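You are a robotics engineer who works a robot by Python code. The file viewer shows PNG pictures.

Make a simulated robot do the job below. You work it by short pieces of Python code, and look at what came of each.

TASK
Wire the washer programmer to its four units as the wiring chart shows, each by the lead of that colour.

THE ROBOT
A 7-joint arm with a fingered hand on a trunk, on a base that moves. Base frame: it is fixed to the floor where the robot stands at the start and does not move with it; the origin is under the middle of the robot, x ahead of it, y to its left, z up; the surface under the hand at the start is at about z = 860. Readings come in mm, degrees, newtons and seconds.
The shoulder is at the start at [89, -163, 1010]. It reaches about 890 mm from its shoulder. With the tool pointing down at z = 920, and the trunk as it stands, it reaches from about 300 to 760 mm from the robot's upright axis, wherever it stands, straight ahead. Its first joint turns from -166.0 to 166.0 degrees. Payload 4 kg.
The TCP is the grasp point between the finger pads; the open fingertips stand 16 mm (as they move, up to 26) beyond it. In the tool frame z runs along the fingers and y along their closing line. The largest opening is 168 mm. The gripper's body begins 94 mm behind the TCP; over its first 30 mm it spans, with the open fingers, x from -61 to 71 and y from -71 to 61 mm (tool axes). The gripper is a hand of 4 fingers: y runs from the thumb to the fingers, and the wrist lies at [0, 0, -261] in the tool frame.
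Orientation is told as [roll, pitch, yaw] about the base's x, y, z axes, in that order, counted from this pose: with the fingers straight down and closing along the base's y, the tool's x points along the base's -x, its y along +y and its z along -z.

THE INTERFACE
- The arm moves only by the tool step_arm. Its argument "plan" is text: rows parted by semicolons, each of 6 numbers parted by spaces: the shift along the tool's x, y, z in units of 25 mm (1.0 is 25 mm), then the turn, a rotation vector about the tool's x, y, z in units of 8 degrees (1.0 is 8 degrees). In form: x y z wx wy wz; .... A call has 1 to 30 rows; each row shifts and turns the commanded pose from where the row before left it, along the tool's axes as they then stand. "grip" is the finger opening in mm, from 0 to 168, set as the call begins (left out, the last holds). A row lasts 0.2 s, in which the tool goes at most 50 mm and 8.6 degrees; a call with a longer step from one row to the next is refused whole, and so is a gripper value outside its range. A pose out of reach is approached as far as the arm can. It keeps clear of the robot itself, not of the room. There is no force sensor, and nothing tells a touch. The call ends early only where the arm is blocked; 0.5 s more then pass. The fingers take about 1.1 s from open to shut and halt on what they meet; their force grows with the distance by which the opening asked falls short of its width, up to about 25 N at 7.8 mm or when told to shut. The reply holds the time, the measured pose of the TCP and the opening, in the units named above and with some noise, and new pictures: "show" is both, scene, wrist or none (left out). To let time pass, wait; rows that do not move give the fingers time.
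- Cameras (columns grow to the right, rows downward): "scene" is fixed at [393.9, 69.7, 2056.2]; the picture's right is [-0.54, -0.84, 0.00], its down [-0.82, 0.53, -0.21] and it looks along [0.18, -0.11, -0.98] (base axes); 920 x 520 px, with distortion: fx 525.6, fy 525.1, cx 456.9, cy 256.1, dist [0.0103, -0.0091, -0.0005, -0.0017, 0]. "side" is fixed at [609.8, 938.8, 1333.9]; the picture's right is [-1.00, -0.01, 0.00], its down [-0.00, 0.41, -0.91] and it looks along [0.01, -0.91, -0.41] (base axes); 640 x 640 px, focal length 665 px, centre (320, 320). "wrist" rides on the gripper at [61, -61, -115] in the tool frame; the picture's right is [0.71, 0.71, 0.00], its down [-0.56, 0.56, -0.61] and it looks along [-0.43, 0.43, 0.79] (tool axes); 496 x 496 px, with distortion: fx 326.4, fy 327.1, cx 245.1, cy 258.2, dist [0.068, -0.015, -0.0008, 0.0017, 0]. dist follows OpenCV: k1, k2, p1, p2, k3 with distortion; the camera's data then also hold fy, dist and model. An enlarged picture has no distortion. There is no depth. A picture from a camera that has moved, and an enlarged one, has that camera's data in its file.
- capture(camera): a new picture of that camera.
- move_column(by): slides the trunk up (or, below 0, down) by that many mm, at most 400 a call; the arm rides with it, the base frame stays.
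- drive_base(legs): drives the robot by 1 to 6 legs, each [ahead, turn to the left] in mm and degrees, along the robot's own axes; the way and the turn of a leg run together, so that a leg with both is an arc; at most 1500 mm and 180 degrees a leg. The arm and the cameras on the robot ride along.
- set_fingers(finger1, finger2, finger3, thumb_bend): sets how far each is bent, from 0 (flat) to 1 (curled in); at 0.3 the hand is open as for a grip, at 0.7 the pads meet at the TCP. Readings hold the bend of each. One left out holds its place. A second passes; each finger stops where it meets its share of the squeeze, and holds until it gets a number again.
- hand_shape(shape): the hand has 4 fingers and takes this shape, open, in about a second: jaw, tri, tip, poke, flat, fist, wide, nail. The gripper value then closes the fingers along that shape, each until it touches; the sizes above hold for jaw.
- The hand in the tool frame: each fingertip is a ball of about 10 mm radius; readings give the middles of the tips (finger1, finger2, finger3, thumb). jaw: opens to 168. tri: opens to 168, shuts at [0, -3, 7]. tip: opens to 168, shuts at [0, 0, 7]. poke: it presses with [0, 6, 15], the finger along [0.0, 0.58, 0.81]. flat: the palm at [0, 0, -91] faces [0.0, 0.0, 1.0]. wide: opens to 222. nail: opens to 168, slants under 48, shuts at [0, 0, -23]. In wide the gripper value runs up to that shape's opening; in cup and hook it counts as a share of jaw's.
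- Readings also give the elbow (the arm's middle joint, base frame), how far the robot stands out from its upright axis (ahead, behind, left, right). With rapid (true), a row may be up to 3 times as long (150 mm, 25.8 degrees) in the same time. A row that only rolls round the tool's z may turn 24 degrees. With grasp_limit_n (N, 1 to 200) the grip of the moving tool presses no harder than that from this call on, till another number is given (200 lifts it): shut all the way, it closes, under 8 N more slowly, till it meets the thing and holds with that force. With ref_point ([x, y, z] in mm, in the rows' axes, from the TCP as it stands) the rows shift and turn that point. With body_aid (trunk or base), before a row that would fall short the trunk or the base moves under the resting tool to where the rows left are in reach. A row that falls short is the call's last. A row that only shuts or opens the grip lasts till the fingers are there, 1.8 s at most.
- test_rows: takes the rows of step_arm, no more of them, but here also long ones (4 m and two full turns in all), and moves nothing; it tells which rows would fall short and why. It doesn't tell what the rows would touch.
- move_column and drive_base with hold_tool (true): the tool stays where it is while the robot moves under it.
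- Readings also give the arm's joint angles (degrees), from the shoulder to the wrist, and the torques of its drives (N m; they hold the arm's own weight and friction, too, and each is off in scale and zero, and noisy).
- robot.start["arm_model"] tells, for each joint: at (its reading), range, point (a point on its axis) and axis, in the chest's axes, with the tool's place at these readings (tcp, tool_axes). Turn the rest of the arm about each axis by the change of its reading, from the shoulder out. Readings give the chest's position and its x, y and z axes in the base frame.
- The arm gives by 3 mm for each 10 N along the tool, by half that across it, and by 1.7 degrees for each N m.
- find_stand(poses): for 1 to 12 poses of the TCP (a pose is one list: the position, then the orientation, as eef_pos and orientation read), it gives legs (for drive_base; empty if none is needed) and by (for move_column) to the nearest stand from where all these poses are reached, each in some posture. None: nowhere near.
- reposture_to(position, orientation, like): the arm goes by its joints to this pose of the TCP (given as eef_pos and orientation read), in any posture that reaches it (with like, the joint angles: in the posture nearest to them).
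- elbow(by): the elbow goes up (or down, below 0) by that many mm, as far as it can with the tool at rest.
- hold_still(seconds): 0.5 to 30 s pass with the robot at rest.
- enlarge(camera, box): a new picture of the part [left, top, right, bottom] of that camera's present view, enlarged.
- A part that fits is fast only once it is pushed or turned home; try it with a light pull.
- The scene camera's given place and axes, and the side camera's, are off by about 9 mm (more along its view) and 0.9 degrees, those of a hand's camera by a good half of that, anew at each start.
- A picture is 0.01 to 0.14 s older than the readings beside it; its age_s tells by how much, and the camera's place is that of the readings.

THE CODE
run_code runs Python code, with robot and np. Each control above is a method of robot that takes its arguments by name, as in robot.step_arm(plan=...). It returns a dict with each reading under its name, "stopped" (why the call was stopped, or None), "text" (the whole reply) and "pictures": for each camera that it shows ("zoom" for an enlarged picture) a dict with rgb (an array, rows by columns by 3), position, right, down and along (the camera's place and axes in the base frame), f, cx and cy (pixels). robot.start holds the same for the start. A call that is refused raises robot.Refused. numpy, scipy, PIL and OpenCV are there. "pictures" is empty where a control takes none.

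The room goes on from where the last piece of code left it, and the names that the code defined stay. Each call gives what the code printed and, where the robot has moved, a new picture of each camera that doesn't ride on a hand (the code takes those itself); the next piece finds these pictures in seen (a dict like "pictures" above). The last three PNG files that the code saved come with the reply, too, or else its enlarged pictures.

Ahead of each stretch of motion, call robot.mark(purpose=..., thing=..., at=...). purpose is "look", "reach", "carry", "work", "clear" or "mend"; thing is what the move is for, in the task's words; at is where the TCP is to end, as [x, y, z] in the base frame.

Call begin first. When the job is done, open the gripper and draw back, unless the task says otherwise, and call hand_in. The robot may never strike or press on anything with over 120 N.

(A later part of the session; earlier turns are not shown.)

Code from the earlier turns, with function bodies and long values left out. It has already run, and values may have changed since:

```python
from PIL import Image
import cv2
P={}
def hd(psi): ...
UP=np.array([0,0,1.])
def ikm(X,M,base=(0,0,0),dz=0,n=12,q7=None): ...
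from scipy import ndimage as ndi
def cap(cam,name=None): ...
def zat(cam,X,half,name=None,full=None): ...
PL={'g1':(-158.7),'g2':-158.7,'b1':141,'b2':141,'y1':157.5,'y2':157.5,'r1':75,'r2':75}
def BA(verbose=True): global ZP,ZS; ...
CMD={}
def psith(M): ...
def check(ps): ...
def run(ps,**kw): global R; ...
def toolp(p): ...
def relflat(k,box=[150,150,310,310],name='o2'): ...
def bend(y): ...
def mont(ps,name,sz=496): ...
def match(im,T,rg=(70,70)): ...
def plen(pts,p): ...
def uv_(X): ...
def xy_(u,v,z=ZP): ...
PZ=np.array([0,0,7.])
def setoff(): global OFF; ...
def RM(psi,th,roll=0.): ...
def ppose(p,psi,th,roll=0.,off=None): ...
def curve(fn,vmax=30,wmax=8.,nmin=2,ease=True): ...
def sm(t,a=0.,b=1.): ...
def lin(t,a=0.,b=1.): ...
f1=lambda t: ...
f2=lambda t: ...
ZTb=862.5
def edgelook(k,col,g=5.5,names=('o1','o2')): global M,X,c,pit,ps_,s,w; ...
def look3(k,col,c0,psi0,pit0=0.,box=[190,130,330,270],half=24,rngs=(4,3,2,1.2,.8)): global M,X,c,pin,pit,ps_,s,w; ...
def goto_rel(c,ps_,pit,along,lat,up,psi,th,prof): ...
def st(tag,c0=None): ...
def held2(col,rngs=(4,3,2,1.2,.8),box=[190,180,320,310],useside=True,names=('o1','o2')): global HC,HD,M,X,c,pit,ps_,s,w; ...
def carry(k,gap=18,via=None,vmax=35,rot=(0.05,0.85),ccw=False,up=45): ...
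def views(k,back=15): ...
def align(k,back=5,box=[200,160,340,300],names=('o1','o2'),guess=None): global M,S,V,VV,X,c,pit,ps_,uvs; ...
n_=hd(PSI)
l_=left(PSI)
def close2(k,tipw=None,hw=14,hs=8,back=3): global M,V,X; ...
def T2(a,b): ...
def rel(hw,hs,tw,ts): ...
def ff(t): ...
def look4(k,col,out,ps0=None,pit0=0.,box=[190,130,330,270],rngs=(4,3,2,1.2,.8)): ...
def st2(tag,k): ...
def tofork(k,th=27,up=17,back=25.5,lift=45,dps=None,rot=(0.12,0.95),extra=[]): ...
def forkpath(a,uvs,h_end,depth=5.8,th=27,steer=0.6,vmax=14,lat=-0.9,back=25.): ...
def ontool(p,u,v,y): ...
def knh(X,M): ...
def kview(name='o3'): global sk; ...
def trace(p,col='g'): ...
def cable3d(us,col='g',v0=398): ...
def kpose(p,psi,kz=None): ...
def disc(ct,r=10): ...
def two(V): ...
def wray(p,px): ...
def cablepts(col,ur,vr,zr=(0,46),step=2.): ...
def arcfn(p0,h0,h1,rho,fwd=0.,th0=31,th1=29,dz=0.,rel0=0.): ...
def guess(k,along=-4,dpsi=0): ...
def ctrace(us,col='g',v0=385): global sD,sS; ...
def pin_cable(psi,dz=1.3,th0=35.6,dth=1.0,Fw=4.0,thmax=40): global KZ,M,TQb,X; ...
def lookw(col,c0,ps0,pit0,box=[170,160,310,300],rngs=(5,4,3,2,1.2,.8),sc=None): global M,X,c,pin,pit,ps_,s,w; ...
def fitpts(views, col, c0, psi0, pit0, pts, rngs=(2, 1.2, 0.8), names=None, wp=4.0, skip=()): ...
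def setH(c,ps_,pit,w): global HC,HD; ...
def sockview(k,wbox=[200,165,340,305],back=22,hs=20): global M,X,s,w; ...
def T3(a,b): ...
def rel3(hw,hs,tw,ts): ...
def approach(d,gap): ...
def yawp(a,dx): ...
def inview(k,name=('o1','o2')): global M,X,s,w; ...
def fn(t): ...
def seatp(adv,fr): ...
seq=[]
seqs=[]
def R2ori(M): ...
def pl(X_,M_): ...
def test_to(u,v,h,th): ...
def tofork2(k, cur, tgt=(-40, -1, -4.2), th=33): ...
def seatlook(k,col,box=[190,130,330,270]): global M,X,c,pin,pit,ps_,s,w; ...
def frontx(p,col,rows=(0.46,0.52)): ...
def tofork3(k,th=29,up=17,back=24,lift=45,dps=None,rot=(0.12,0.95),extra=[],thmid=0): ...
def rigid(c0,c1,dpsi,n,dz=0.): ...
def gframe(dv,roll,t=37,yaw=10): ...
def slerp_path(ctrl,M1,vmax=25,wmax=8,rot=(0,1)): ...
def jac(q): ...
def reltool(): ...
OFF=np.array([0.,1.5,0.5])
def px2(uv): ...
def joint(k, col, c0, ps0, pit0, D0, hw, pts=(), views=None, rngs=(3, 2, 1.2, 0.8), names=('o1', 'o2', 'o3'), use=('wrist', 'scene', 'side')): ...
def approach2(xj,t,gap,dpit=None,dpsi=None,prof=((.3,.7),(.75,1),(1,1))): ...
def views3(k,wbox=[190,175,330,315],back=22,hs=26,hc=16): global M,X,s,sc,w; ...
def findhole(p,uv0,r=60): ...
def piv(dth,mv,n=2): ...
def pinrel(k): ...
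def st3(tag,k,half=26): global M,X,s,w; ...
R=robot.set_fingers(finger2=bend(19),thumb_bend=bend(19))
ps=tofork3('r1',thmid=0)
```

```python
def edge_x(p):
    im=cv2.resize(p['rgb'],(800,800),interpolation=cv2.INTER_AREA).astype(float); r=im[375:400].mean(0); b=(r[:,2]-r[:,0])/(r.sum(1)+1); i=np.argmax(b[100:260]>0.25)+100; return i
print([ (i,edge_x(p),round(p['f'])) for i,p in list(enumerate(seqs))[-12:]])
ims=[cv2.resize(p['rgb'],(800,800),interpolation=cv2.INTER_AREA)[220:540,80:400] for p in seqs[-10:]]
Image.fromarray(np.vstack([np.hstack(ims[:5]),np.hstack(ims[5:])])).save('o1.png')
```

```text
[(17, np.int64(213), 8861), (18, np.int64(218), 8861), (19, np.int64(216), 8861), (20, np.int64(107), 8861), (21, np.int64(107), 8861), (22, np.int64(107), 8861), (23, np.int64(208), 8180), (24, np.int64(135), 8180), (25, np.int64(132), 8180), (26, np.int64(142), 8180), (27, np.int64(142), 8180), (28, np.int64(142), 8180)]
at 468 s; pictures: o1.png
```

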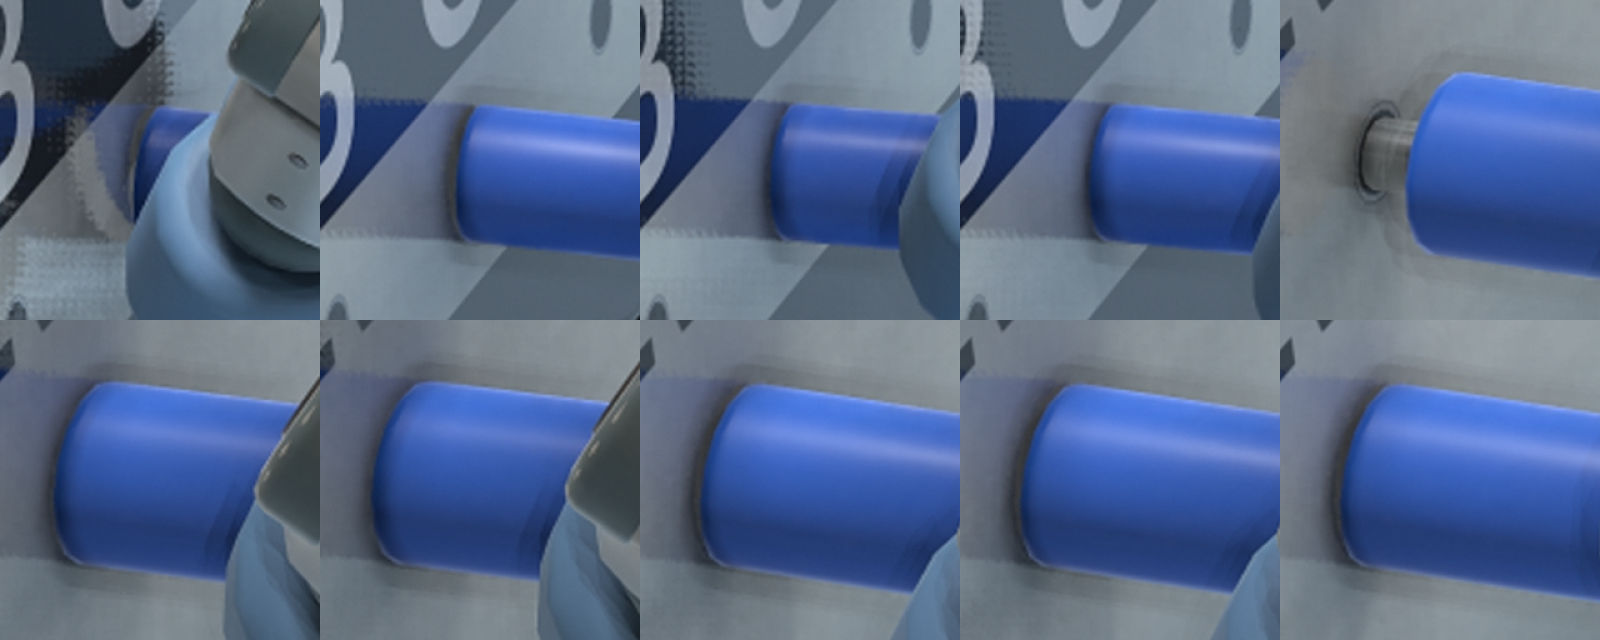

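```python
robot.mark(purpose='work',thing='press blue plug home in VALVOLA',at=[float(v) for v in P['VAL']-n_*24])
X0=CMD['X'].copy(); M0=CMD['M'].copy(); mv=n_*9.0+l_*(-0.4)+UP*(-18.3)
run([(X0+mv*[.6,.6,.45],M0),(X0+mv*[1,1,.85],M0),(X0+mv,M0)]); TQb=np.array(R['joint torques'])
R=robot.set_fingers(finger2=bend(10),thumb_bend=bend(10)); st3('closed','VAL')
X0=CMD['X'].copy()
run([(X0+n_*a,M0) for a in (4,8,11.5,14)]); st3('push','VAL'); print([edge_x(p) for p in seqs[-2:]])
mont(seqs[-2:],'o2',800); mont(seq[-2:],'o1',800)
```

```text
t 468.5 pos [786.4, 292.2, 904.9] err [-2.52, 0.62, 0.32] [0.12, -0.23, 0.33] q [-32.3, -0.7, 50.3, 70.9, 27.6, 29.1, 115.0] stopped None
closed 469.8 pinch rel socket (wrist frame) -38.1 2.4 -1.5 [-0.5, 10.2, 7.7] [0.3, -13.5, 8.0] [-2.  -0.8  0.4]
t 471.2 pos [793.7, 289.9, 905.8] err [-8.9, 1.33, 1.22] [0.2, 0.16, 0.53] q [-31.7, -0.5, 52.4, 66.7, 27.7, 31.2, 113.4] stopped None
push 471.2 pinch rel socket (wrist frame) -29.3 3.9 -2.6 [0.0, 12.2, 7.6] [0.3, -13.8, 7.9] [-16.4  -4.    3.5]
[np.int64(141), np.int64(136)]
at 471 s; pictures: scene, side, o2.png, o1.png
```

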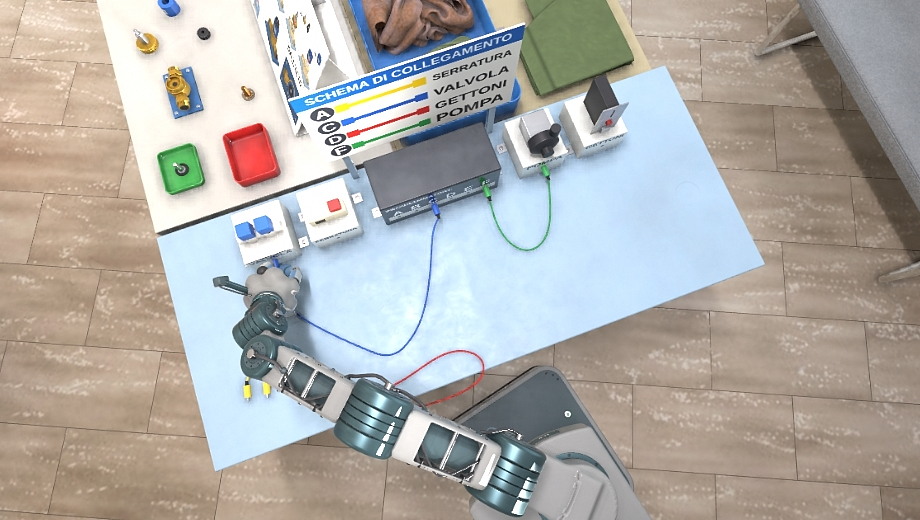

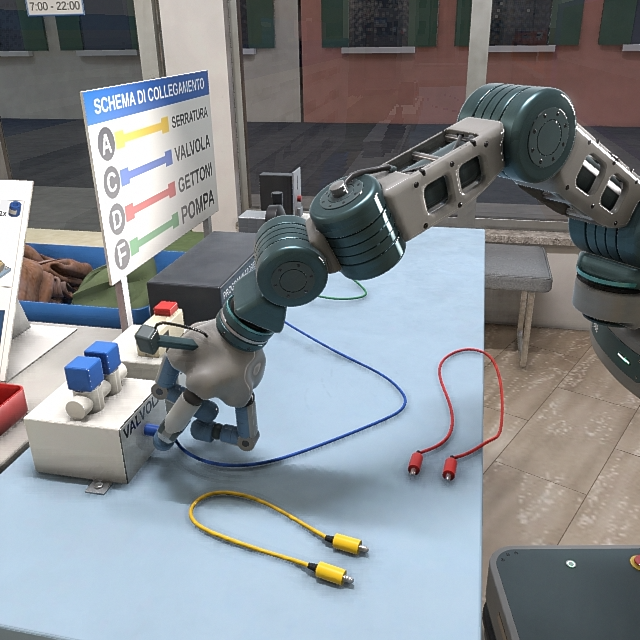

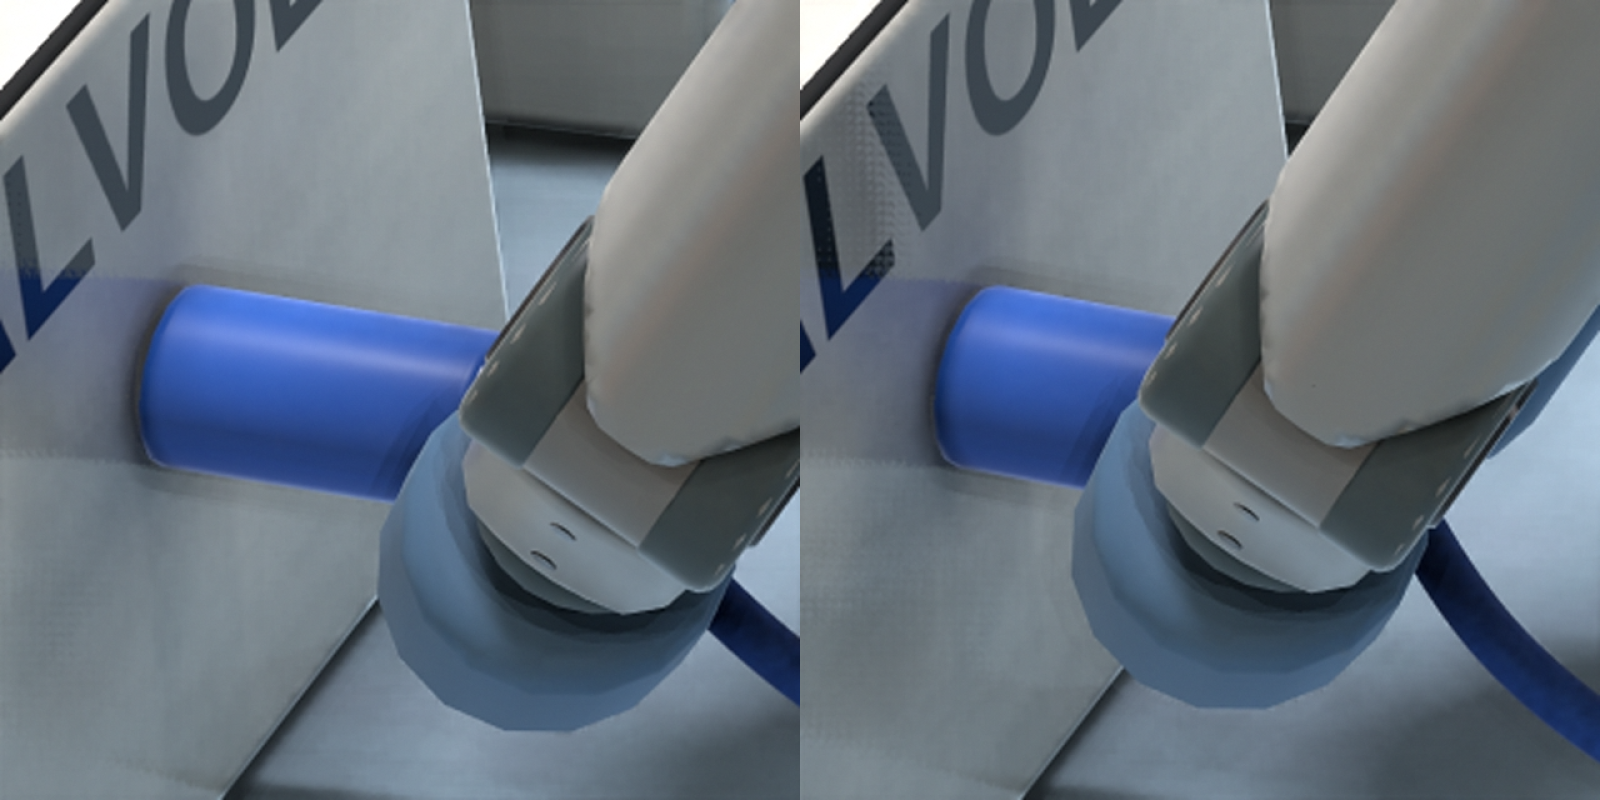

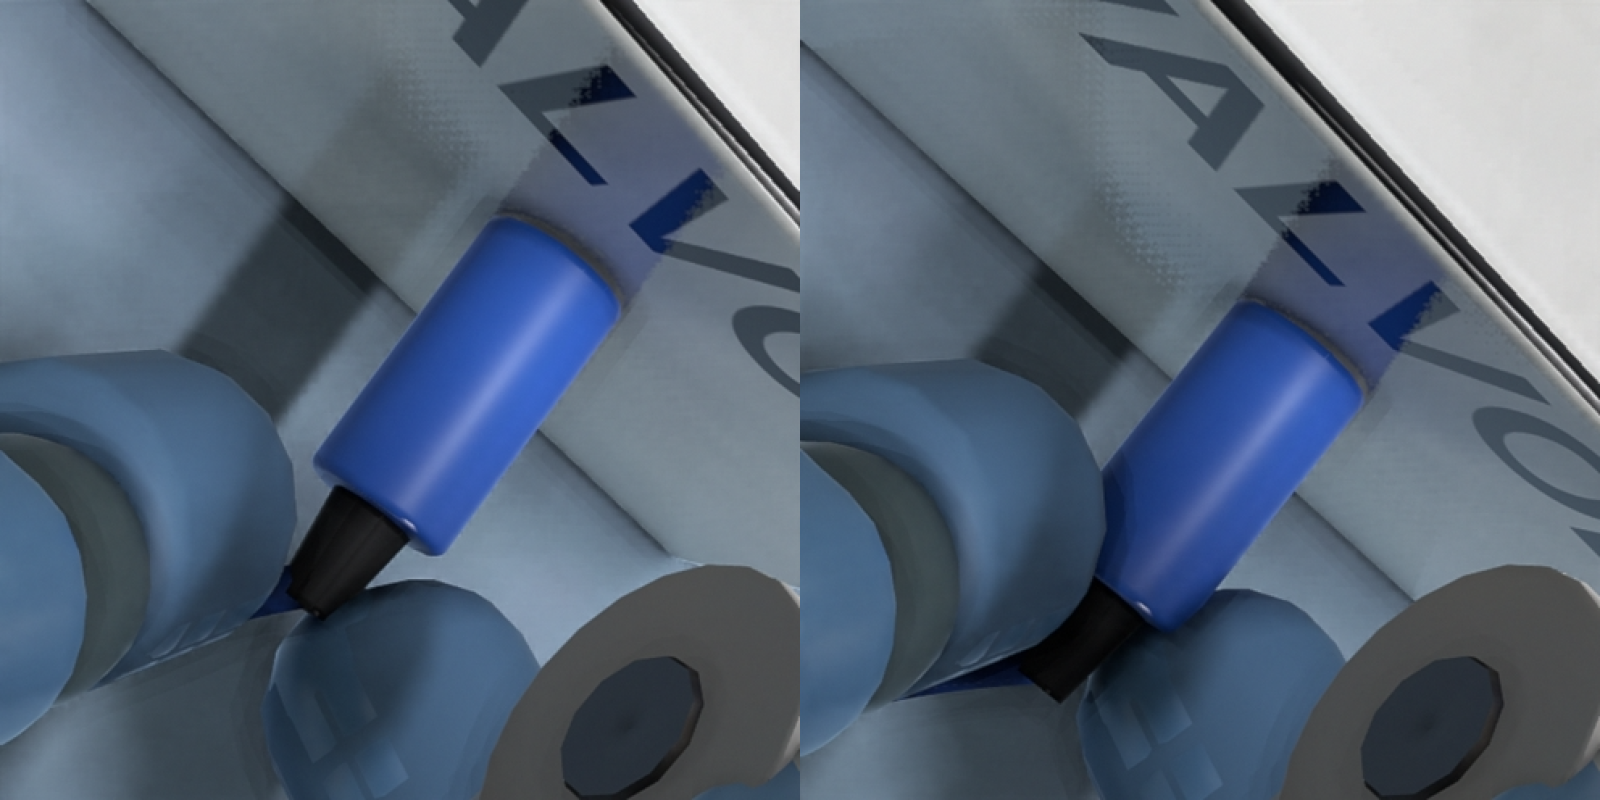

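```python
X0=CMD['X'].copy()
run([(X0+n_*1.5+UP*1.6-l_*.6,M0),(X0+n_*3+UP*3.2-l_*1.2,M0)]); st3('push2','VAL'); print([edge_x(p) for p in seqs[-2:]])
mont(seqs[-2:],'o2',800); mont(seq[-2:],'o1',800)
```

```text
t 472.2 pos [802.2, 288.4, 909.0] err [-3.07, 1.65, 1.22] [0.18, -0.35, 0.79] q [-31.4, -0.4, 52.8, 65.2, 27.5, 31.6, 112.7] stopped None
push2 472.2 pinch rel socket (wrist frame) -20.5 3.0 3.1 [-0.5, 15.7, 6.8] [-0.1, -13.5, 5.9] [-0.9  3.6 -2.2]
[np.int64(136), np.int64(135)]
at 472 s; pictures: scene, side, o2.png, o1.png
```

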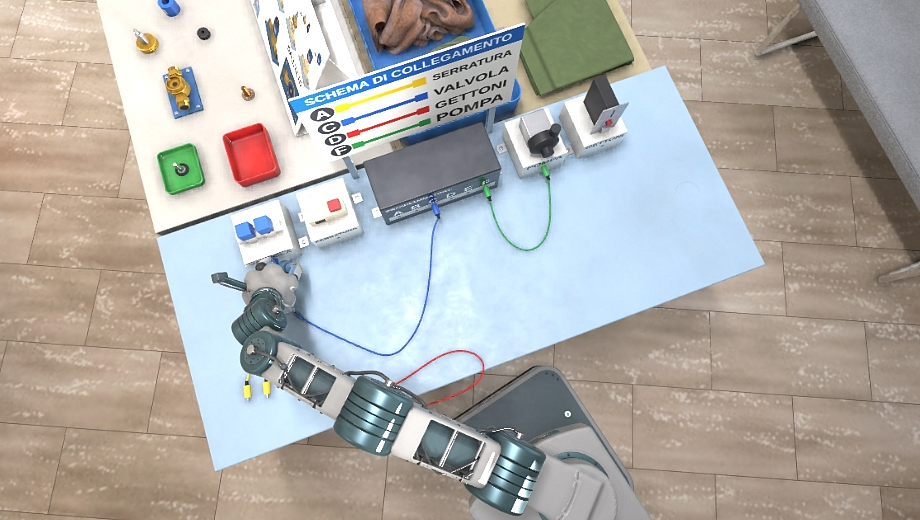

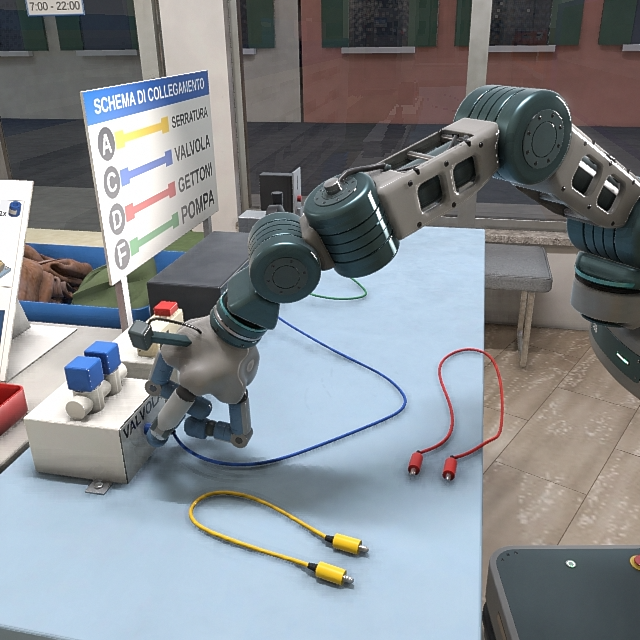

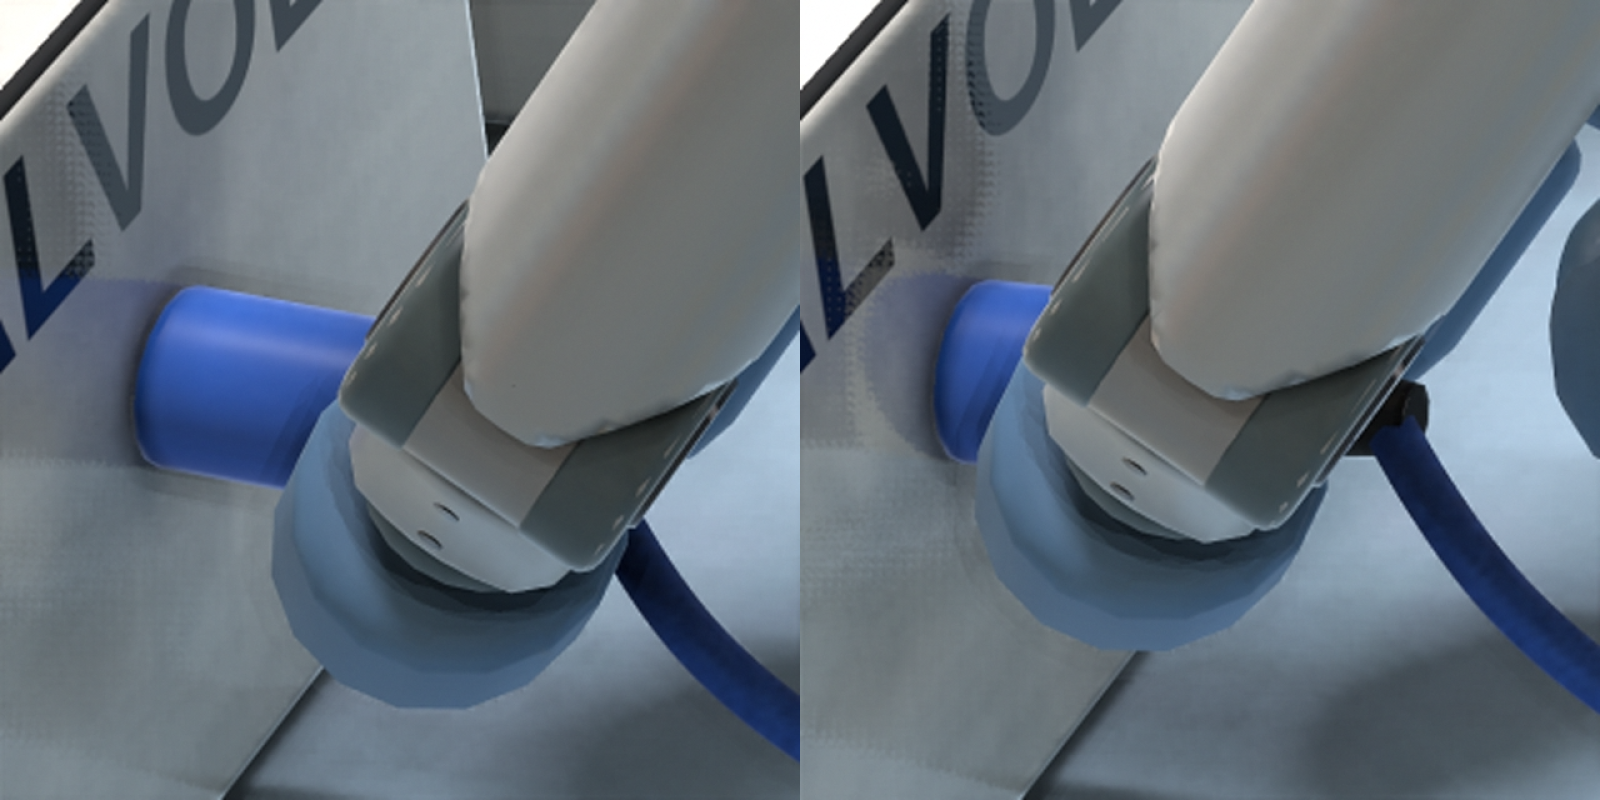

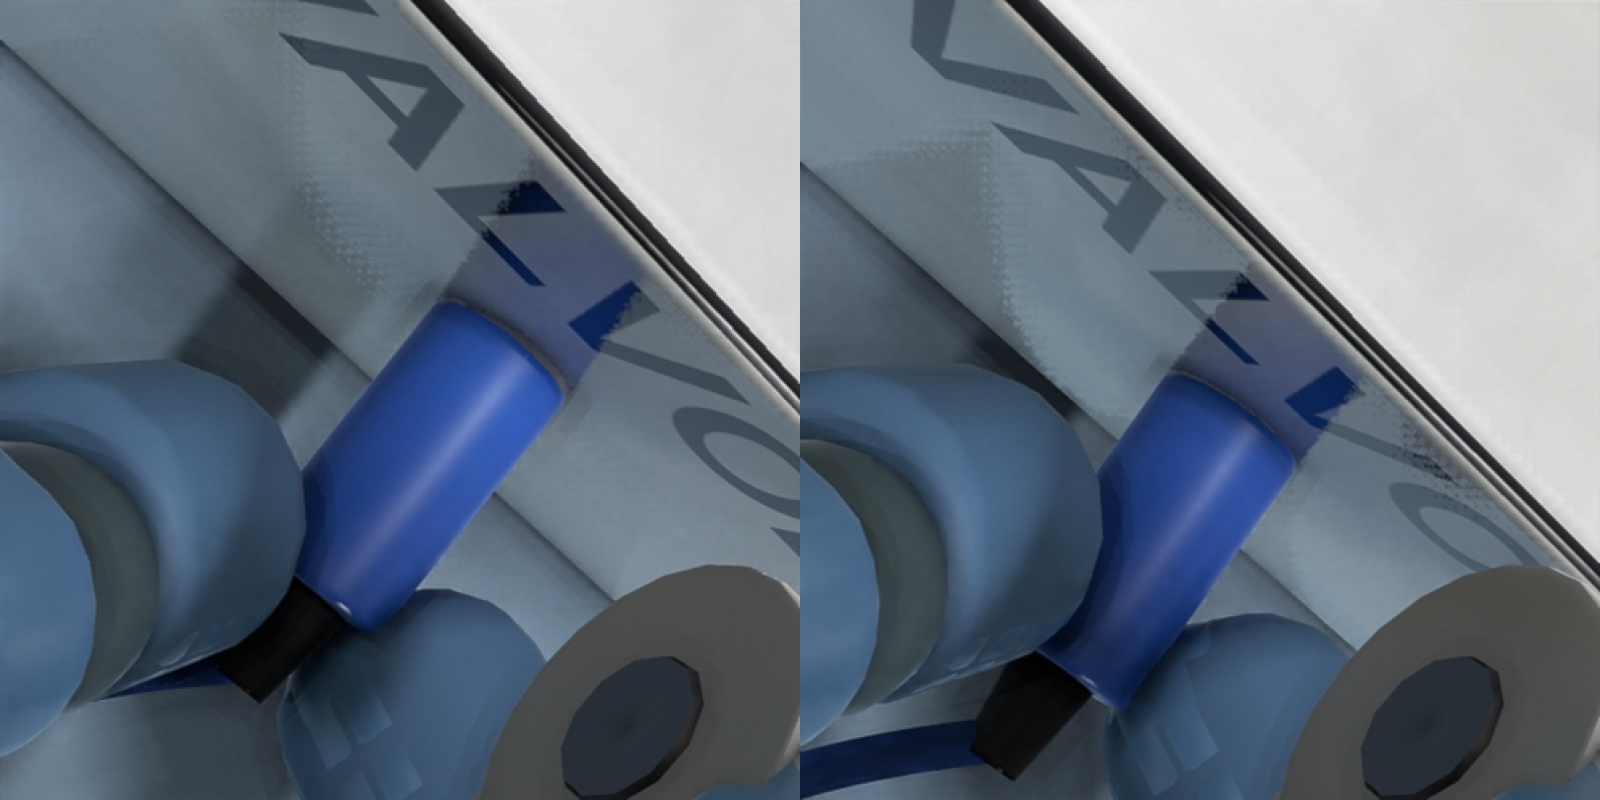

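```python
robot.mark(purpose='clear',thing='blue plug in VALVOLA',at=[float(v) for v in CMD['X']])
R=robot.set_fingers(finger2=bend(21),thumb_bend=bend(19)); st3('open','VAL'); print([edge_x(p) for p in seqs[-2:]])
mont(seqs[-2:],'o2',800); mont(seq[-2:],'o1',800)
```

```text
open 473.2 pinch rel socket (wrist frame) -20.1 1.3 2.0 [-0.1, 22.9, 6.0] [0.0, -20.3, 5.7] [ 0.7  0.5 -0.8]
[np.int64(135), np.int64(135)]
at 473 s; pictures: scene, side, o2.png, o1.png
```

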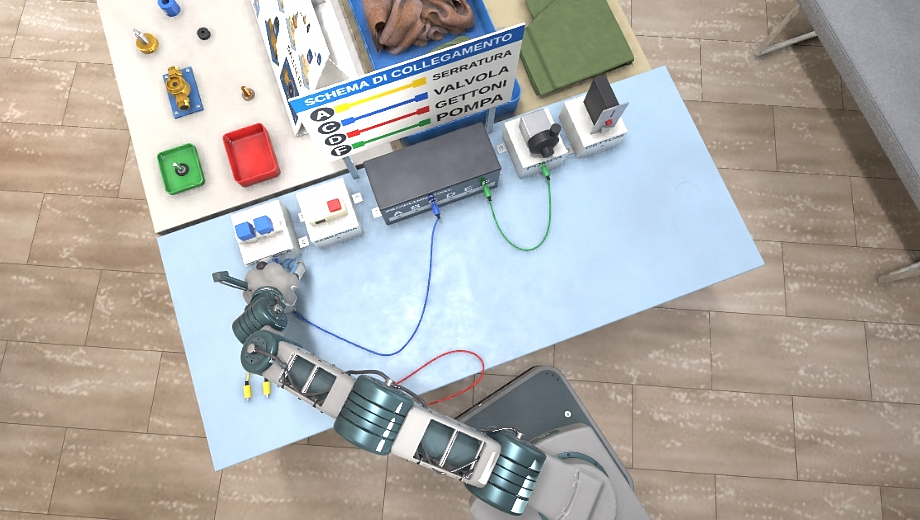

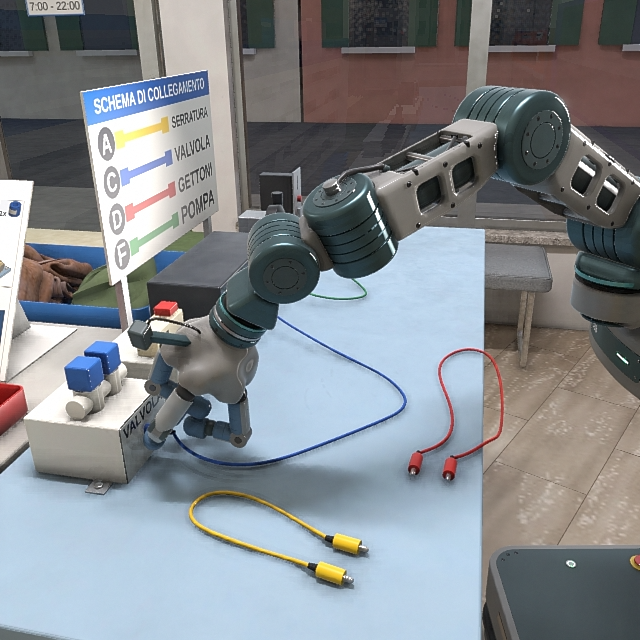

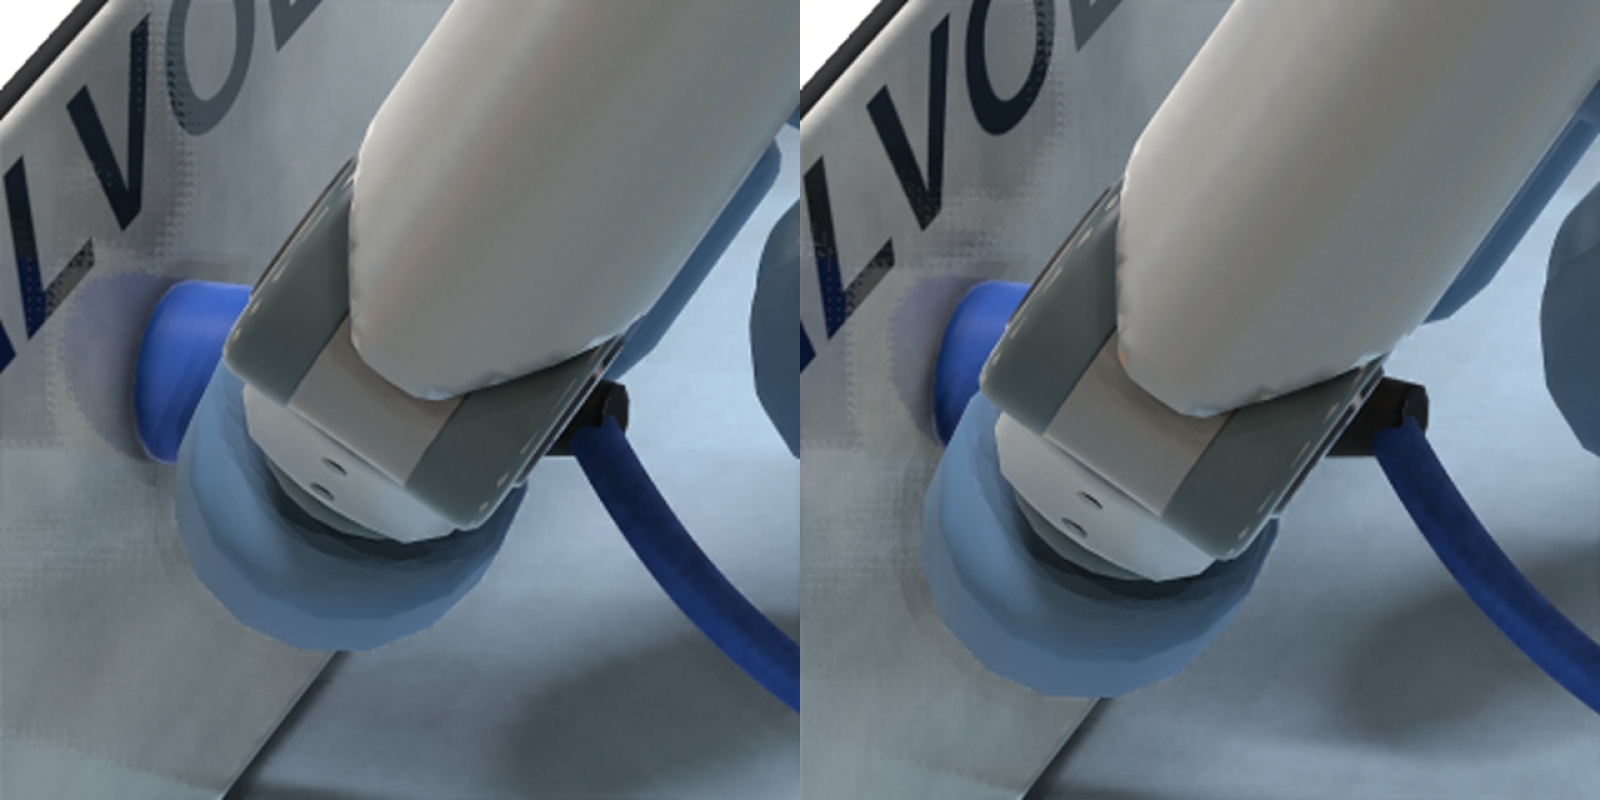

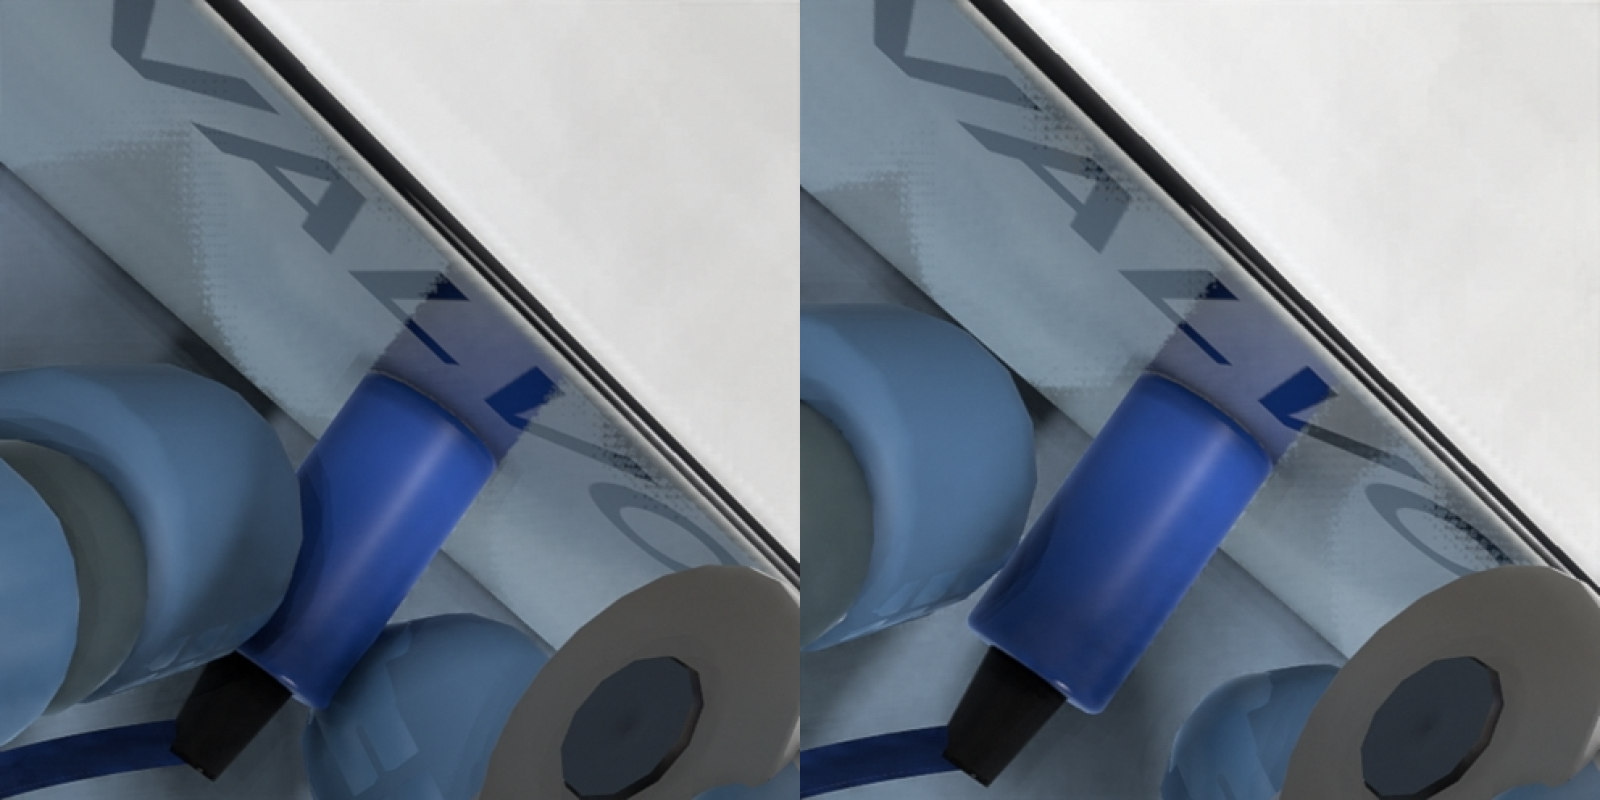

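```python
ps=tofork3('r1',thmid=0,lift=55); print(check(ps)[:60])
robot.mark(purpose='reach',thing='red lead, first plug',at=[float(v) for v in ps[-1][0]])
print([ (p[0]-CMD['X']).round(1).tolist() for p in ps[:2]])
run(ps,grasp_limit_n=15)
R=robot.set_fingers(finger2=bend(11.5),thumb_bend=bend(11.3))
a,d=relflat('r1'); print(R['fingertips']); print(edge_x(zat('side',P['VAL']-n_*18,26)))
print(CMD['X']-toolp(cap('wrist'))[0])
```

```text
every row is in reach
fingertips at the last pose, as now be
[[-7.5, 1.4, 18.4], [-20.8, 3.0, 30.5]]
t 476.3 pos [502.0, 277.0, 892.6] err [-4.46, -2.6, -0.27] [0.05, -0.2, 0.5] q [-9.5, -13.4, 10.9, 138.0, -22.8, 10.9, 46.4] stopped None
r1 [513.31 306.69 869.27] 73.6 (90, 0.12220247055664299) pinch rel: along -28.2 left -0.4 up 18.0 psi tool 74.6 tcp [504.75 276.24 893.42]
[[-24.2, 0.0, -52.8], [0.5, 13.6, 7.2], [-24.1, -0.3, -24.7], [0.0, -11.3, 6.6]]
135
[ 1.71  3.36 -0.55]
at 477 s; pictures: scene, side, o2.png
```

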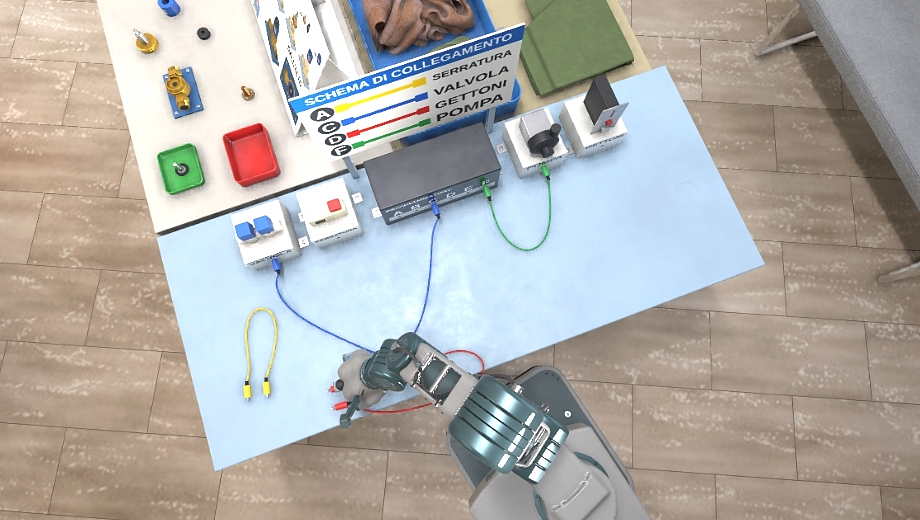

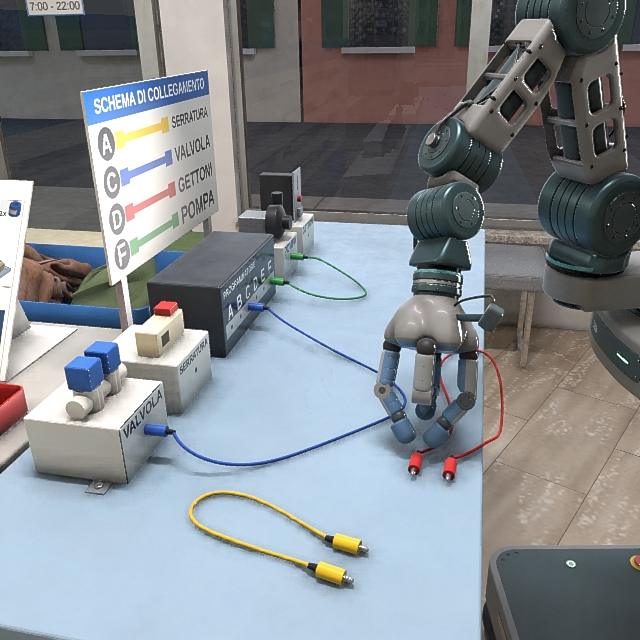

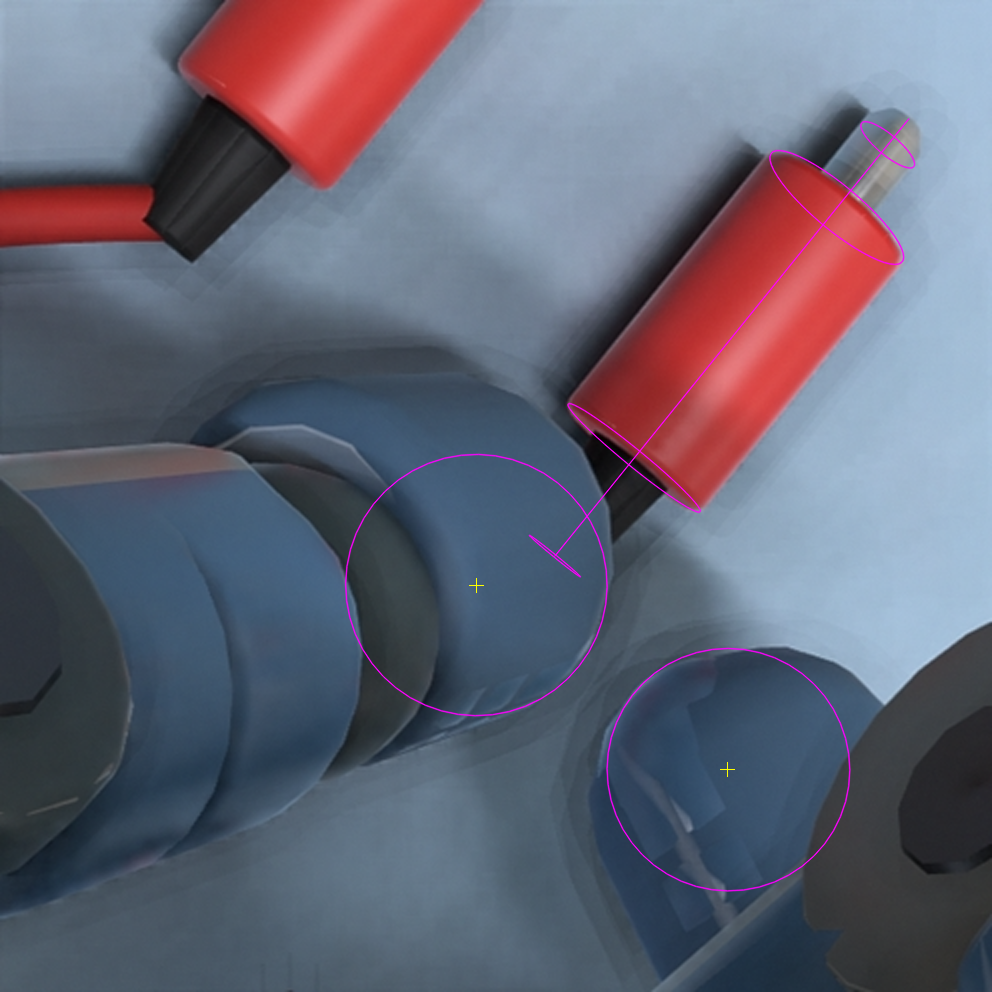

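```python
OFF=CMD['X']-toolp(cap('wrist'))[0]; OFF=np.array([OFF[0],OFF[1],OFF[2]]); print(OFF)
rows,p0=forkpath(a,[45,(108,1098),(70,1098),(28,1098)],167.55,depth=6.2,th=29,back=22.5,lat=0.1)
for X_,M_ in rows:
    pc=X_-OFF+M_@PZ; kn=knh(X_-OFF,M_); th_=X_-OFF+M_@np.array([0,-11.3,7])
    print(uv_(pc).round(1),round(psith(M_)[0],1),'kn',uv_(kn).round(0),round(kn[2]-ZTb,1),'thumb-r2 %.0f'%min(np.linalg.norm(uv_(th_)-uv_(P['r2']+hd(74.2)*s_)) for s_ in range(-13,23)))
print(check(rows)[:80])
```

```text
[ 1.71  3.36 -0.55]
[ 72.8 985.7] 73.6 kn [ 66. 893.] 20.8 thumb-r2 27
[ 72.8 985.7] 73.6 kn [ 66. 893.] 15.8 thumb-r2 27
[ 73.5 992.4] 73.1 kn [ 66. 900.] 15.8 thumb-r2 27
[  75.7 1005.9] 73.6 kn [ 69. 913.] 15.8 thumb-r2 28
[  78.3 1019.3] 75.6 kn [ 75. 926.] 15.8 thumb-r2 30
[  81.  1032.6] 78.6 kn [ 83. 940.] 15.8 thumb-r2 32
[  83.2 1045.8] 83.0 kn [ 92. 953.] 15.8 thumb-r2 37
[  84.3 1056.2] 87.9 kn [101. 965.] 15.8 thumb-r2 43
[  84.5 1063.8] 92.8 kn [109. 974.] 15.8 thumb-r2 47
[  84.1 1069.6] 97.6 kn [116. 982.] 15.8 thumb-r2 50
[  83.3 1074.1] 102.5 kn [123. 990.] 15.8 thumb-r2 53
[  82.3 1077.8] 107.4 kn [129. 997.] 15.8 thumb-r2 54
[  81.  1080.8] 112.2 kn [ 134. 1004.] 15.8 thumb-r2 56
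[  79.6 1083.4] 117.1 kn [ 139. 1012.] 15.8 thumb-r2 57
[  78.  1085.7] 122.0 kn [ 143. 1019.] 15.8 thumb-r2 57
[  76.2 1087.7] 126.9 kn [ 147. 1027.] 15.8 thumb-r2 58
[  74.1 1089.6] 131.7 kn [ 150. 1035.] 15.8 thumb-r2 58
[  71.7 1091.3] 136.6 kn [ 151. 1043.] 15.8 thumb-r2 59
[  68.8 1092.9] 141.5 kn [ 152. 1052.] 15.8 thumb-r2 59
[  65.2 1094.3] 146.3 kn [ 152. 1061.] 15.8 thumb-r2 58
[  60.8 1095.6] 151.2 kn [ 150. 1069.] 15.8 thumb-r2 58
[  54.9 1096.8] 156.1 kn [ 146. 1078.] 15.8 thumb-r2 57
[  46.8 1097.6] 161.0 kn [ 139. 1087.] 15.8 thumb-r2 57
[  34.8 1098. ] 165.7 kn [ 128. 1095.] 15.8 thumb-r2 57
[  28. 1098.] 167.5 kn [ 121. 1098.] 15.8 thumb-r2 57
would fall short: row 22, 23 (row 22: the arm can't take that pose from this pos
at 477 s; pictures: scene, side
```

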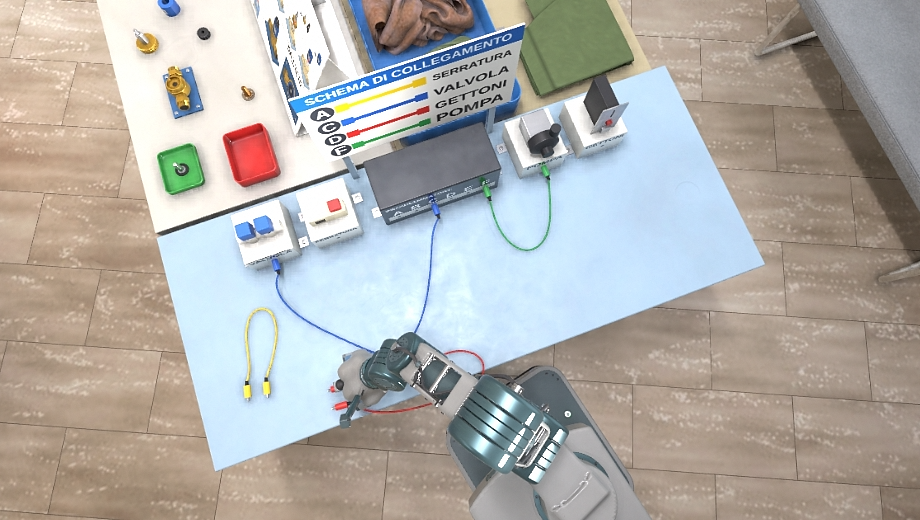

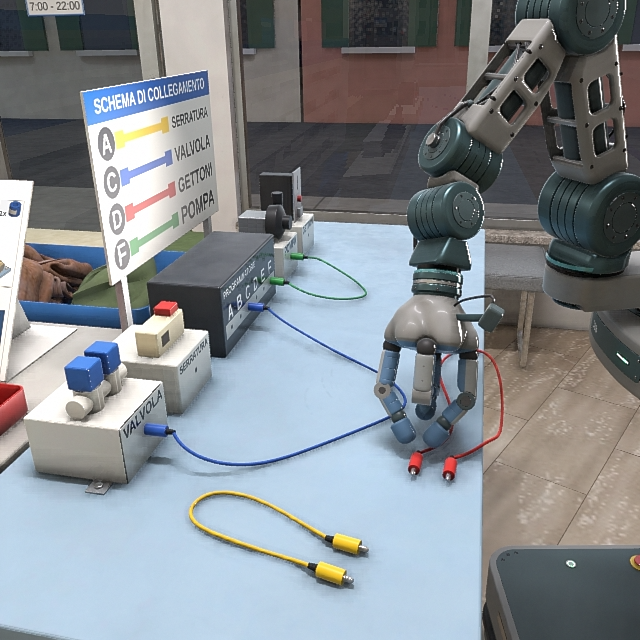

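```python
print(check(rows))
def hookpath(p0,h0,segs,h_tool_lead=0.,th0=29,th1=29,vmax=14,wmax=5.5):
    # segs: (length, heading change)
    ss=[0];hs=[h0]
    for L,dh in segs: ss.append(ss[-1]+L); hs.append(hs[-1]+dh)
    s=np.linspace(0,ss[-1],401); h=np.interp(s,ss,hs); v=np.array([hd(x) for x in h]); pts=p0+np.vstack([[0,0,0],np.cumsum((v[1:]+v[:-1])/2,0)*(s[1]-s[0])])
    ht=np.interp(s+h_tool_lead,ss,hs); ht=ndi.gaussian_filter1d(ht,6,mode='nearest'); ht+=(h0-ht[0])*np.clip(1-s/15,0,1)
    def fn(t):
        return ppose(np.array([np.interp(t*s[-1],s,pts[:,i]) for i in range(3)]),np.interp(t*s[-1],s,ht),th0+(th1-th0)*t)
    return curve(fn,vmax=vmax,wmax=wmax)
def show(rows,others=('r2',)):
    for X_,M_ in rows:
        pc=X_-OFF+M_@PZ; kn=knh(X_-OFF,M_); tt=[X_-OFF+M_@np.array([0,y,7]) for y in(-11.3,12)]
        print(uv_(pc).round(1),round(psith(M_)[0],1),'kn',uv_(kn).round(0),round(kn[2]-ZTb,1),[ (k,round(min(np.linalg.norm(uv_(t_)-uv_(P[k]+hd(PL[k])*s_)) for s_ in range(-13,23) for t_ in tt))) for k in others])
segs=[(20,-14),(18,0),(108,167.55-73.6+14),(6,0)]
rows=[ppose(p0+UP*5,a[1],29),ppose(p0,a[1],29)]+hookpath(p0,a[1],segs,h_tool_lead=8)
show(rows); print(check(rows))
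```

```text
would fall short: row 22, 23 (row 22: the arm can't take that pose from this posture; short by 5.0 mm and 5.0 degrees; another posture of the arm reaches the last pose; with body_aid the robot looks for a place from which the rows are in reach)
fingertips at the last pose, as now bent (base frame): [[534.0, 396.0, 916.0], [489.0, 420.0, 875.0], [521.0, 399.0, 890.0], [483.0, 395.0, 875.0]]
[ 72.8 985.7] 73.6 kn [ 66. 893.] 20.8 [('r2', 27)]
[ 72.8 985.7] 73.6 kn [ 66. 893.] 15.8 [('r2', 27)]
[ 73.1 988.6] 70.9 kn [ 62. 896.] 15.8 [('r2', 27)]
[ 73.8 993.6] 65.4 kn [ 54. 903.] 15.8 [('r2', 27)]
[  75.1 1000. ] 59.9 kn [ 47. 911.] 15.8 [('r2', 28)]
[  79.2 1013.3] 59.9 kn [ 51. 925.] 15.8 [('r2', 31)]
[  81.5 1020.2] 65.3 kn [ 62. 929.] 15.8 [('r2', 33)]
[  83.1 1025.5] 70.8 kn [ 72. 933.] 15.8 [('r2', 34)]
[  84.2 1030.8] 76.3 kn [ 82. 938.] 15.8 [('r2', 35)]
[  84.9 1036.3] 81.8 kn [ 92. 943.] 15.8 [('r2', 36)]
[  85.  1041.7] 87.2 kn [101. 950.] 15.8 [('r2', 37)]
[  84.5 1047.2] 92.7 kn [109. 957.] 15.8 [('r2', 38)]
[  83.6 1052.6] 98.2 kn [116. 966.] 15.8 [('r2', 40)]
[  82.1 1057.9] 103.7 kn [123. 974.] 15.8 [('r2', 41)]
[  80.2 1063. ] 109.2 kn [129. 984.] 15.8 [('r2', 42)]
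[  77.8 1067.9] 114.6 kn [134. 994.] 15.8 [('r2', 44)]
[  74.9 1072.6] 120.1 kn [ 138. 1004.] 15.8 [('r2', 45)]
[  71.5 1076.9] 125.6 kn [ 141. 1015.] 15.8 [('r2', 46)]
[  67.8 1080.9] 131.1 kn [ 143. 1026.] 15.8 [('r2', 48)]
[  63.7 1084.6] 136.6 kn [ 144. 1037.] 15.8 [('r2', 49)]
[  59.3 1087.8] 142.0 kn [ 143. 1048.] 15.8 [('r2', 50)]
[  54.6 1090.6] 147.5 kn [ 142. 1059.] 15.8 [('r2', 51)]
[  49.7 1093. ] 153.0 kn [ 140. 1070.] 15.8 [('r2', 53)]
[  44.5 1094.8] 158.5 kn [ 136. 1080.] 15.8 [('r2', 54)]
[  39.1 1096.2] 163.9 kn [ 132. 1090.] 15.8 [('r2', 55)]
[  28.6 1097.4] 167.5 kn [ 122. 1097.] 15.8 [('r2', 57)]
[  21.7 1097.4] 167.5 kn [ 115. 1097.] 15.8 [('r2', 58)]
would fall short: row 25 (row 25: the arm can't take that pose from this posture; short by 4.0 mm and 4.0 degrees; another posture of the arm reaches the last pose; with body_aid the robot looks for a place from which the rows are in reach)
fingertips at the last pose, as now bent (base frame): [[528.0, 397.0, 915.0], [482.0, 421.0, 874.0], [514.0, 400.0, 890.0], [476.0, 396.0, 874.0]]
at 477 s; pictures: scene, side
```

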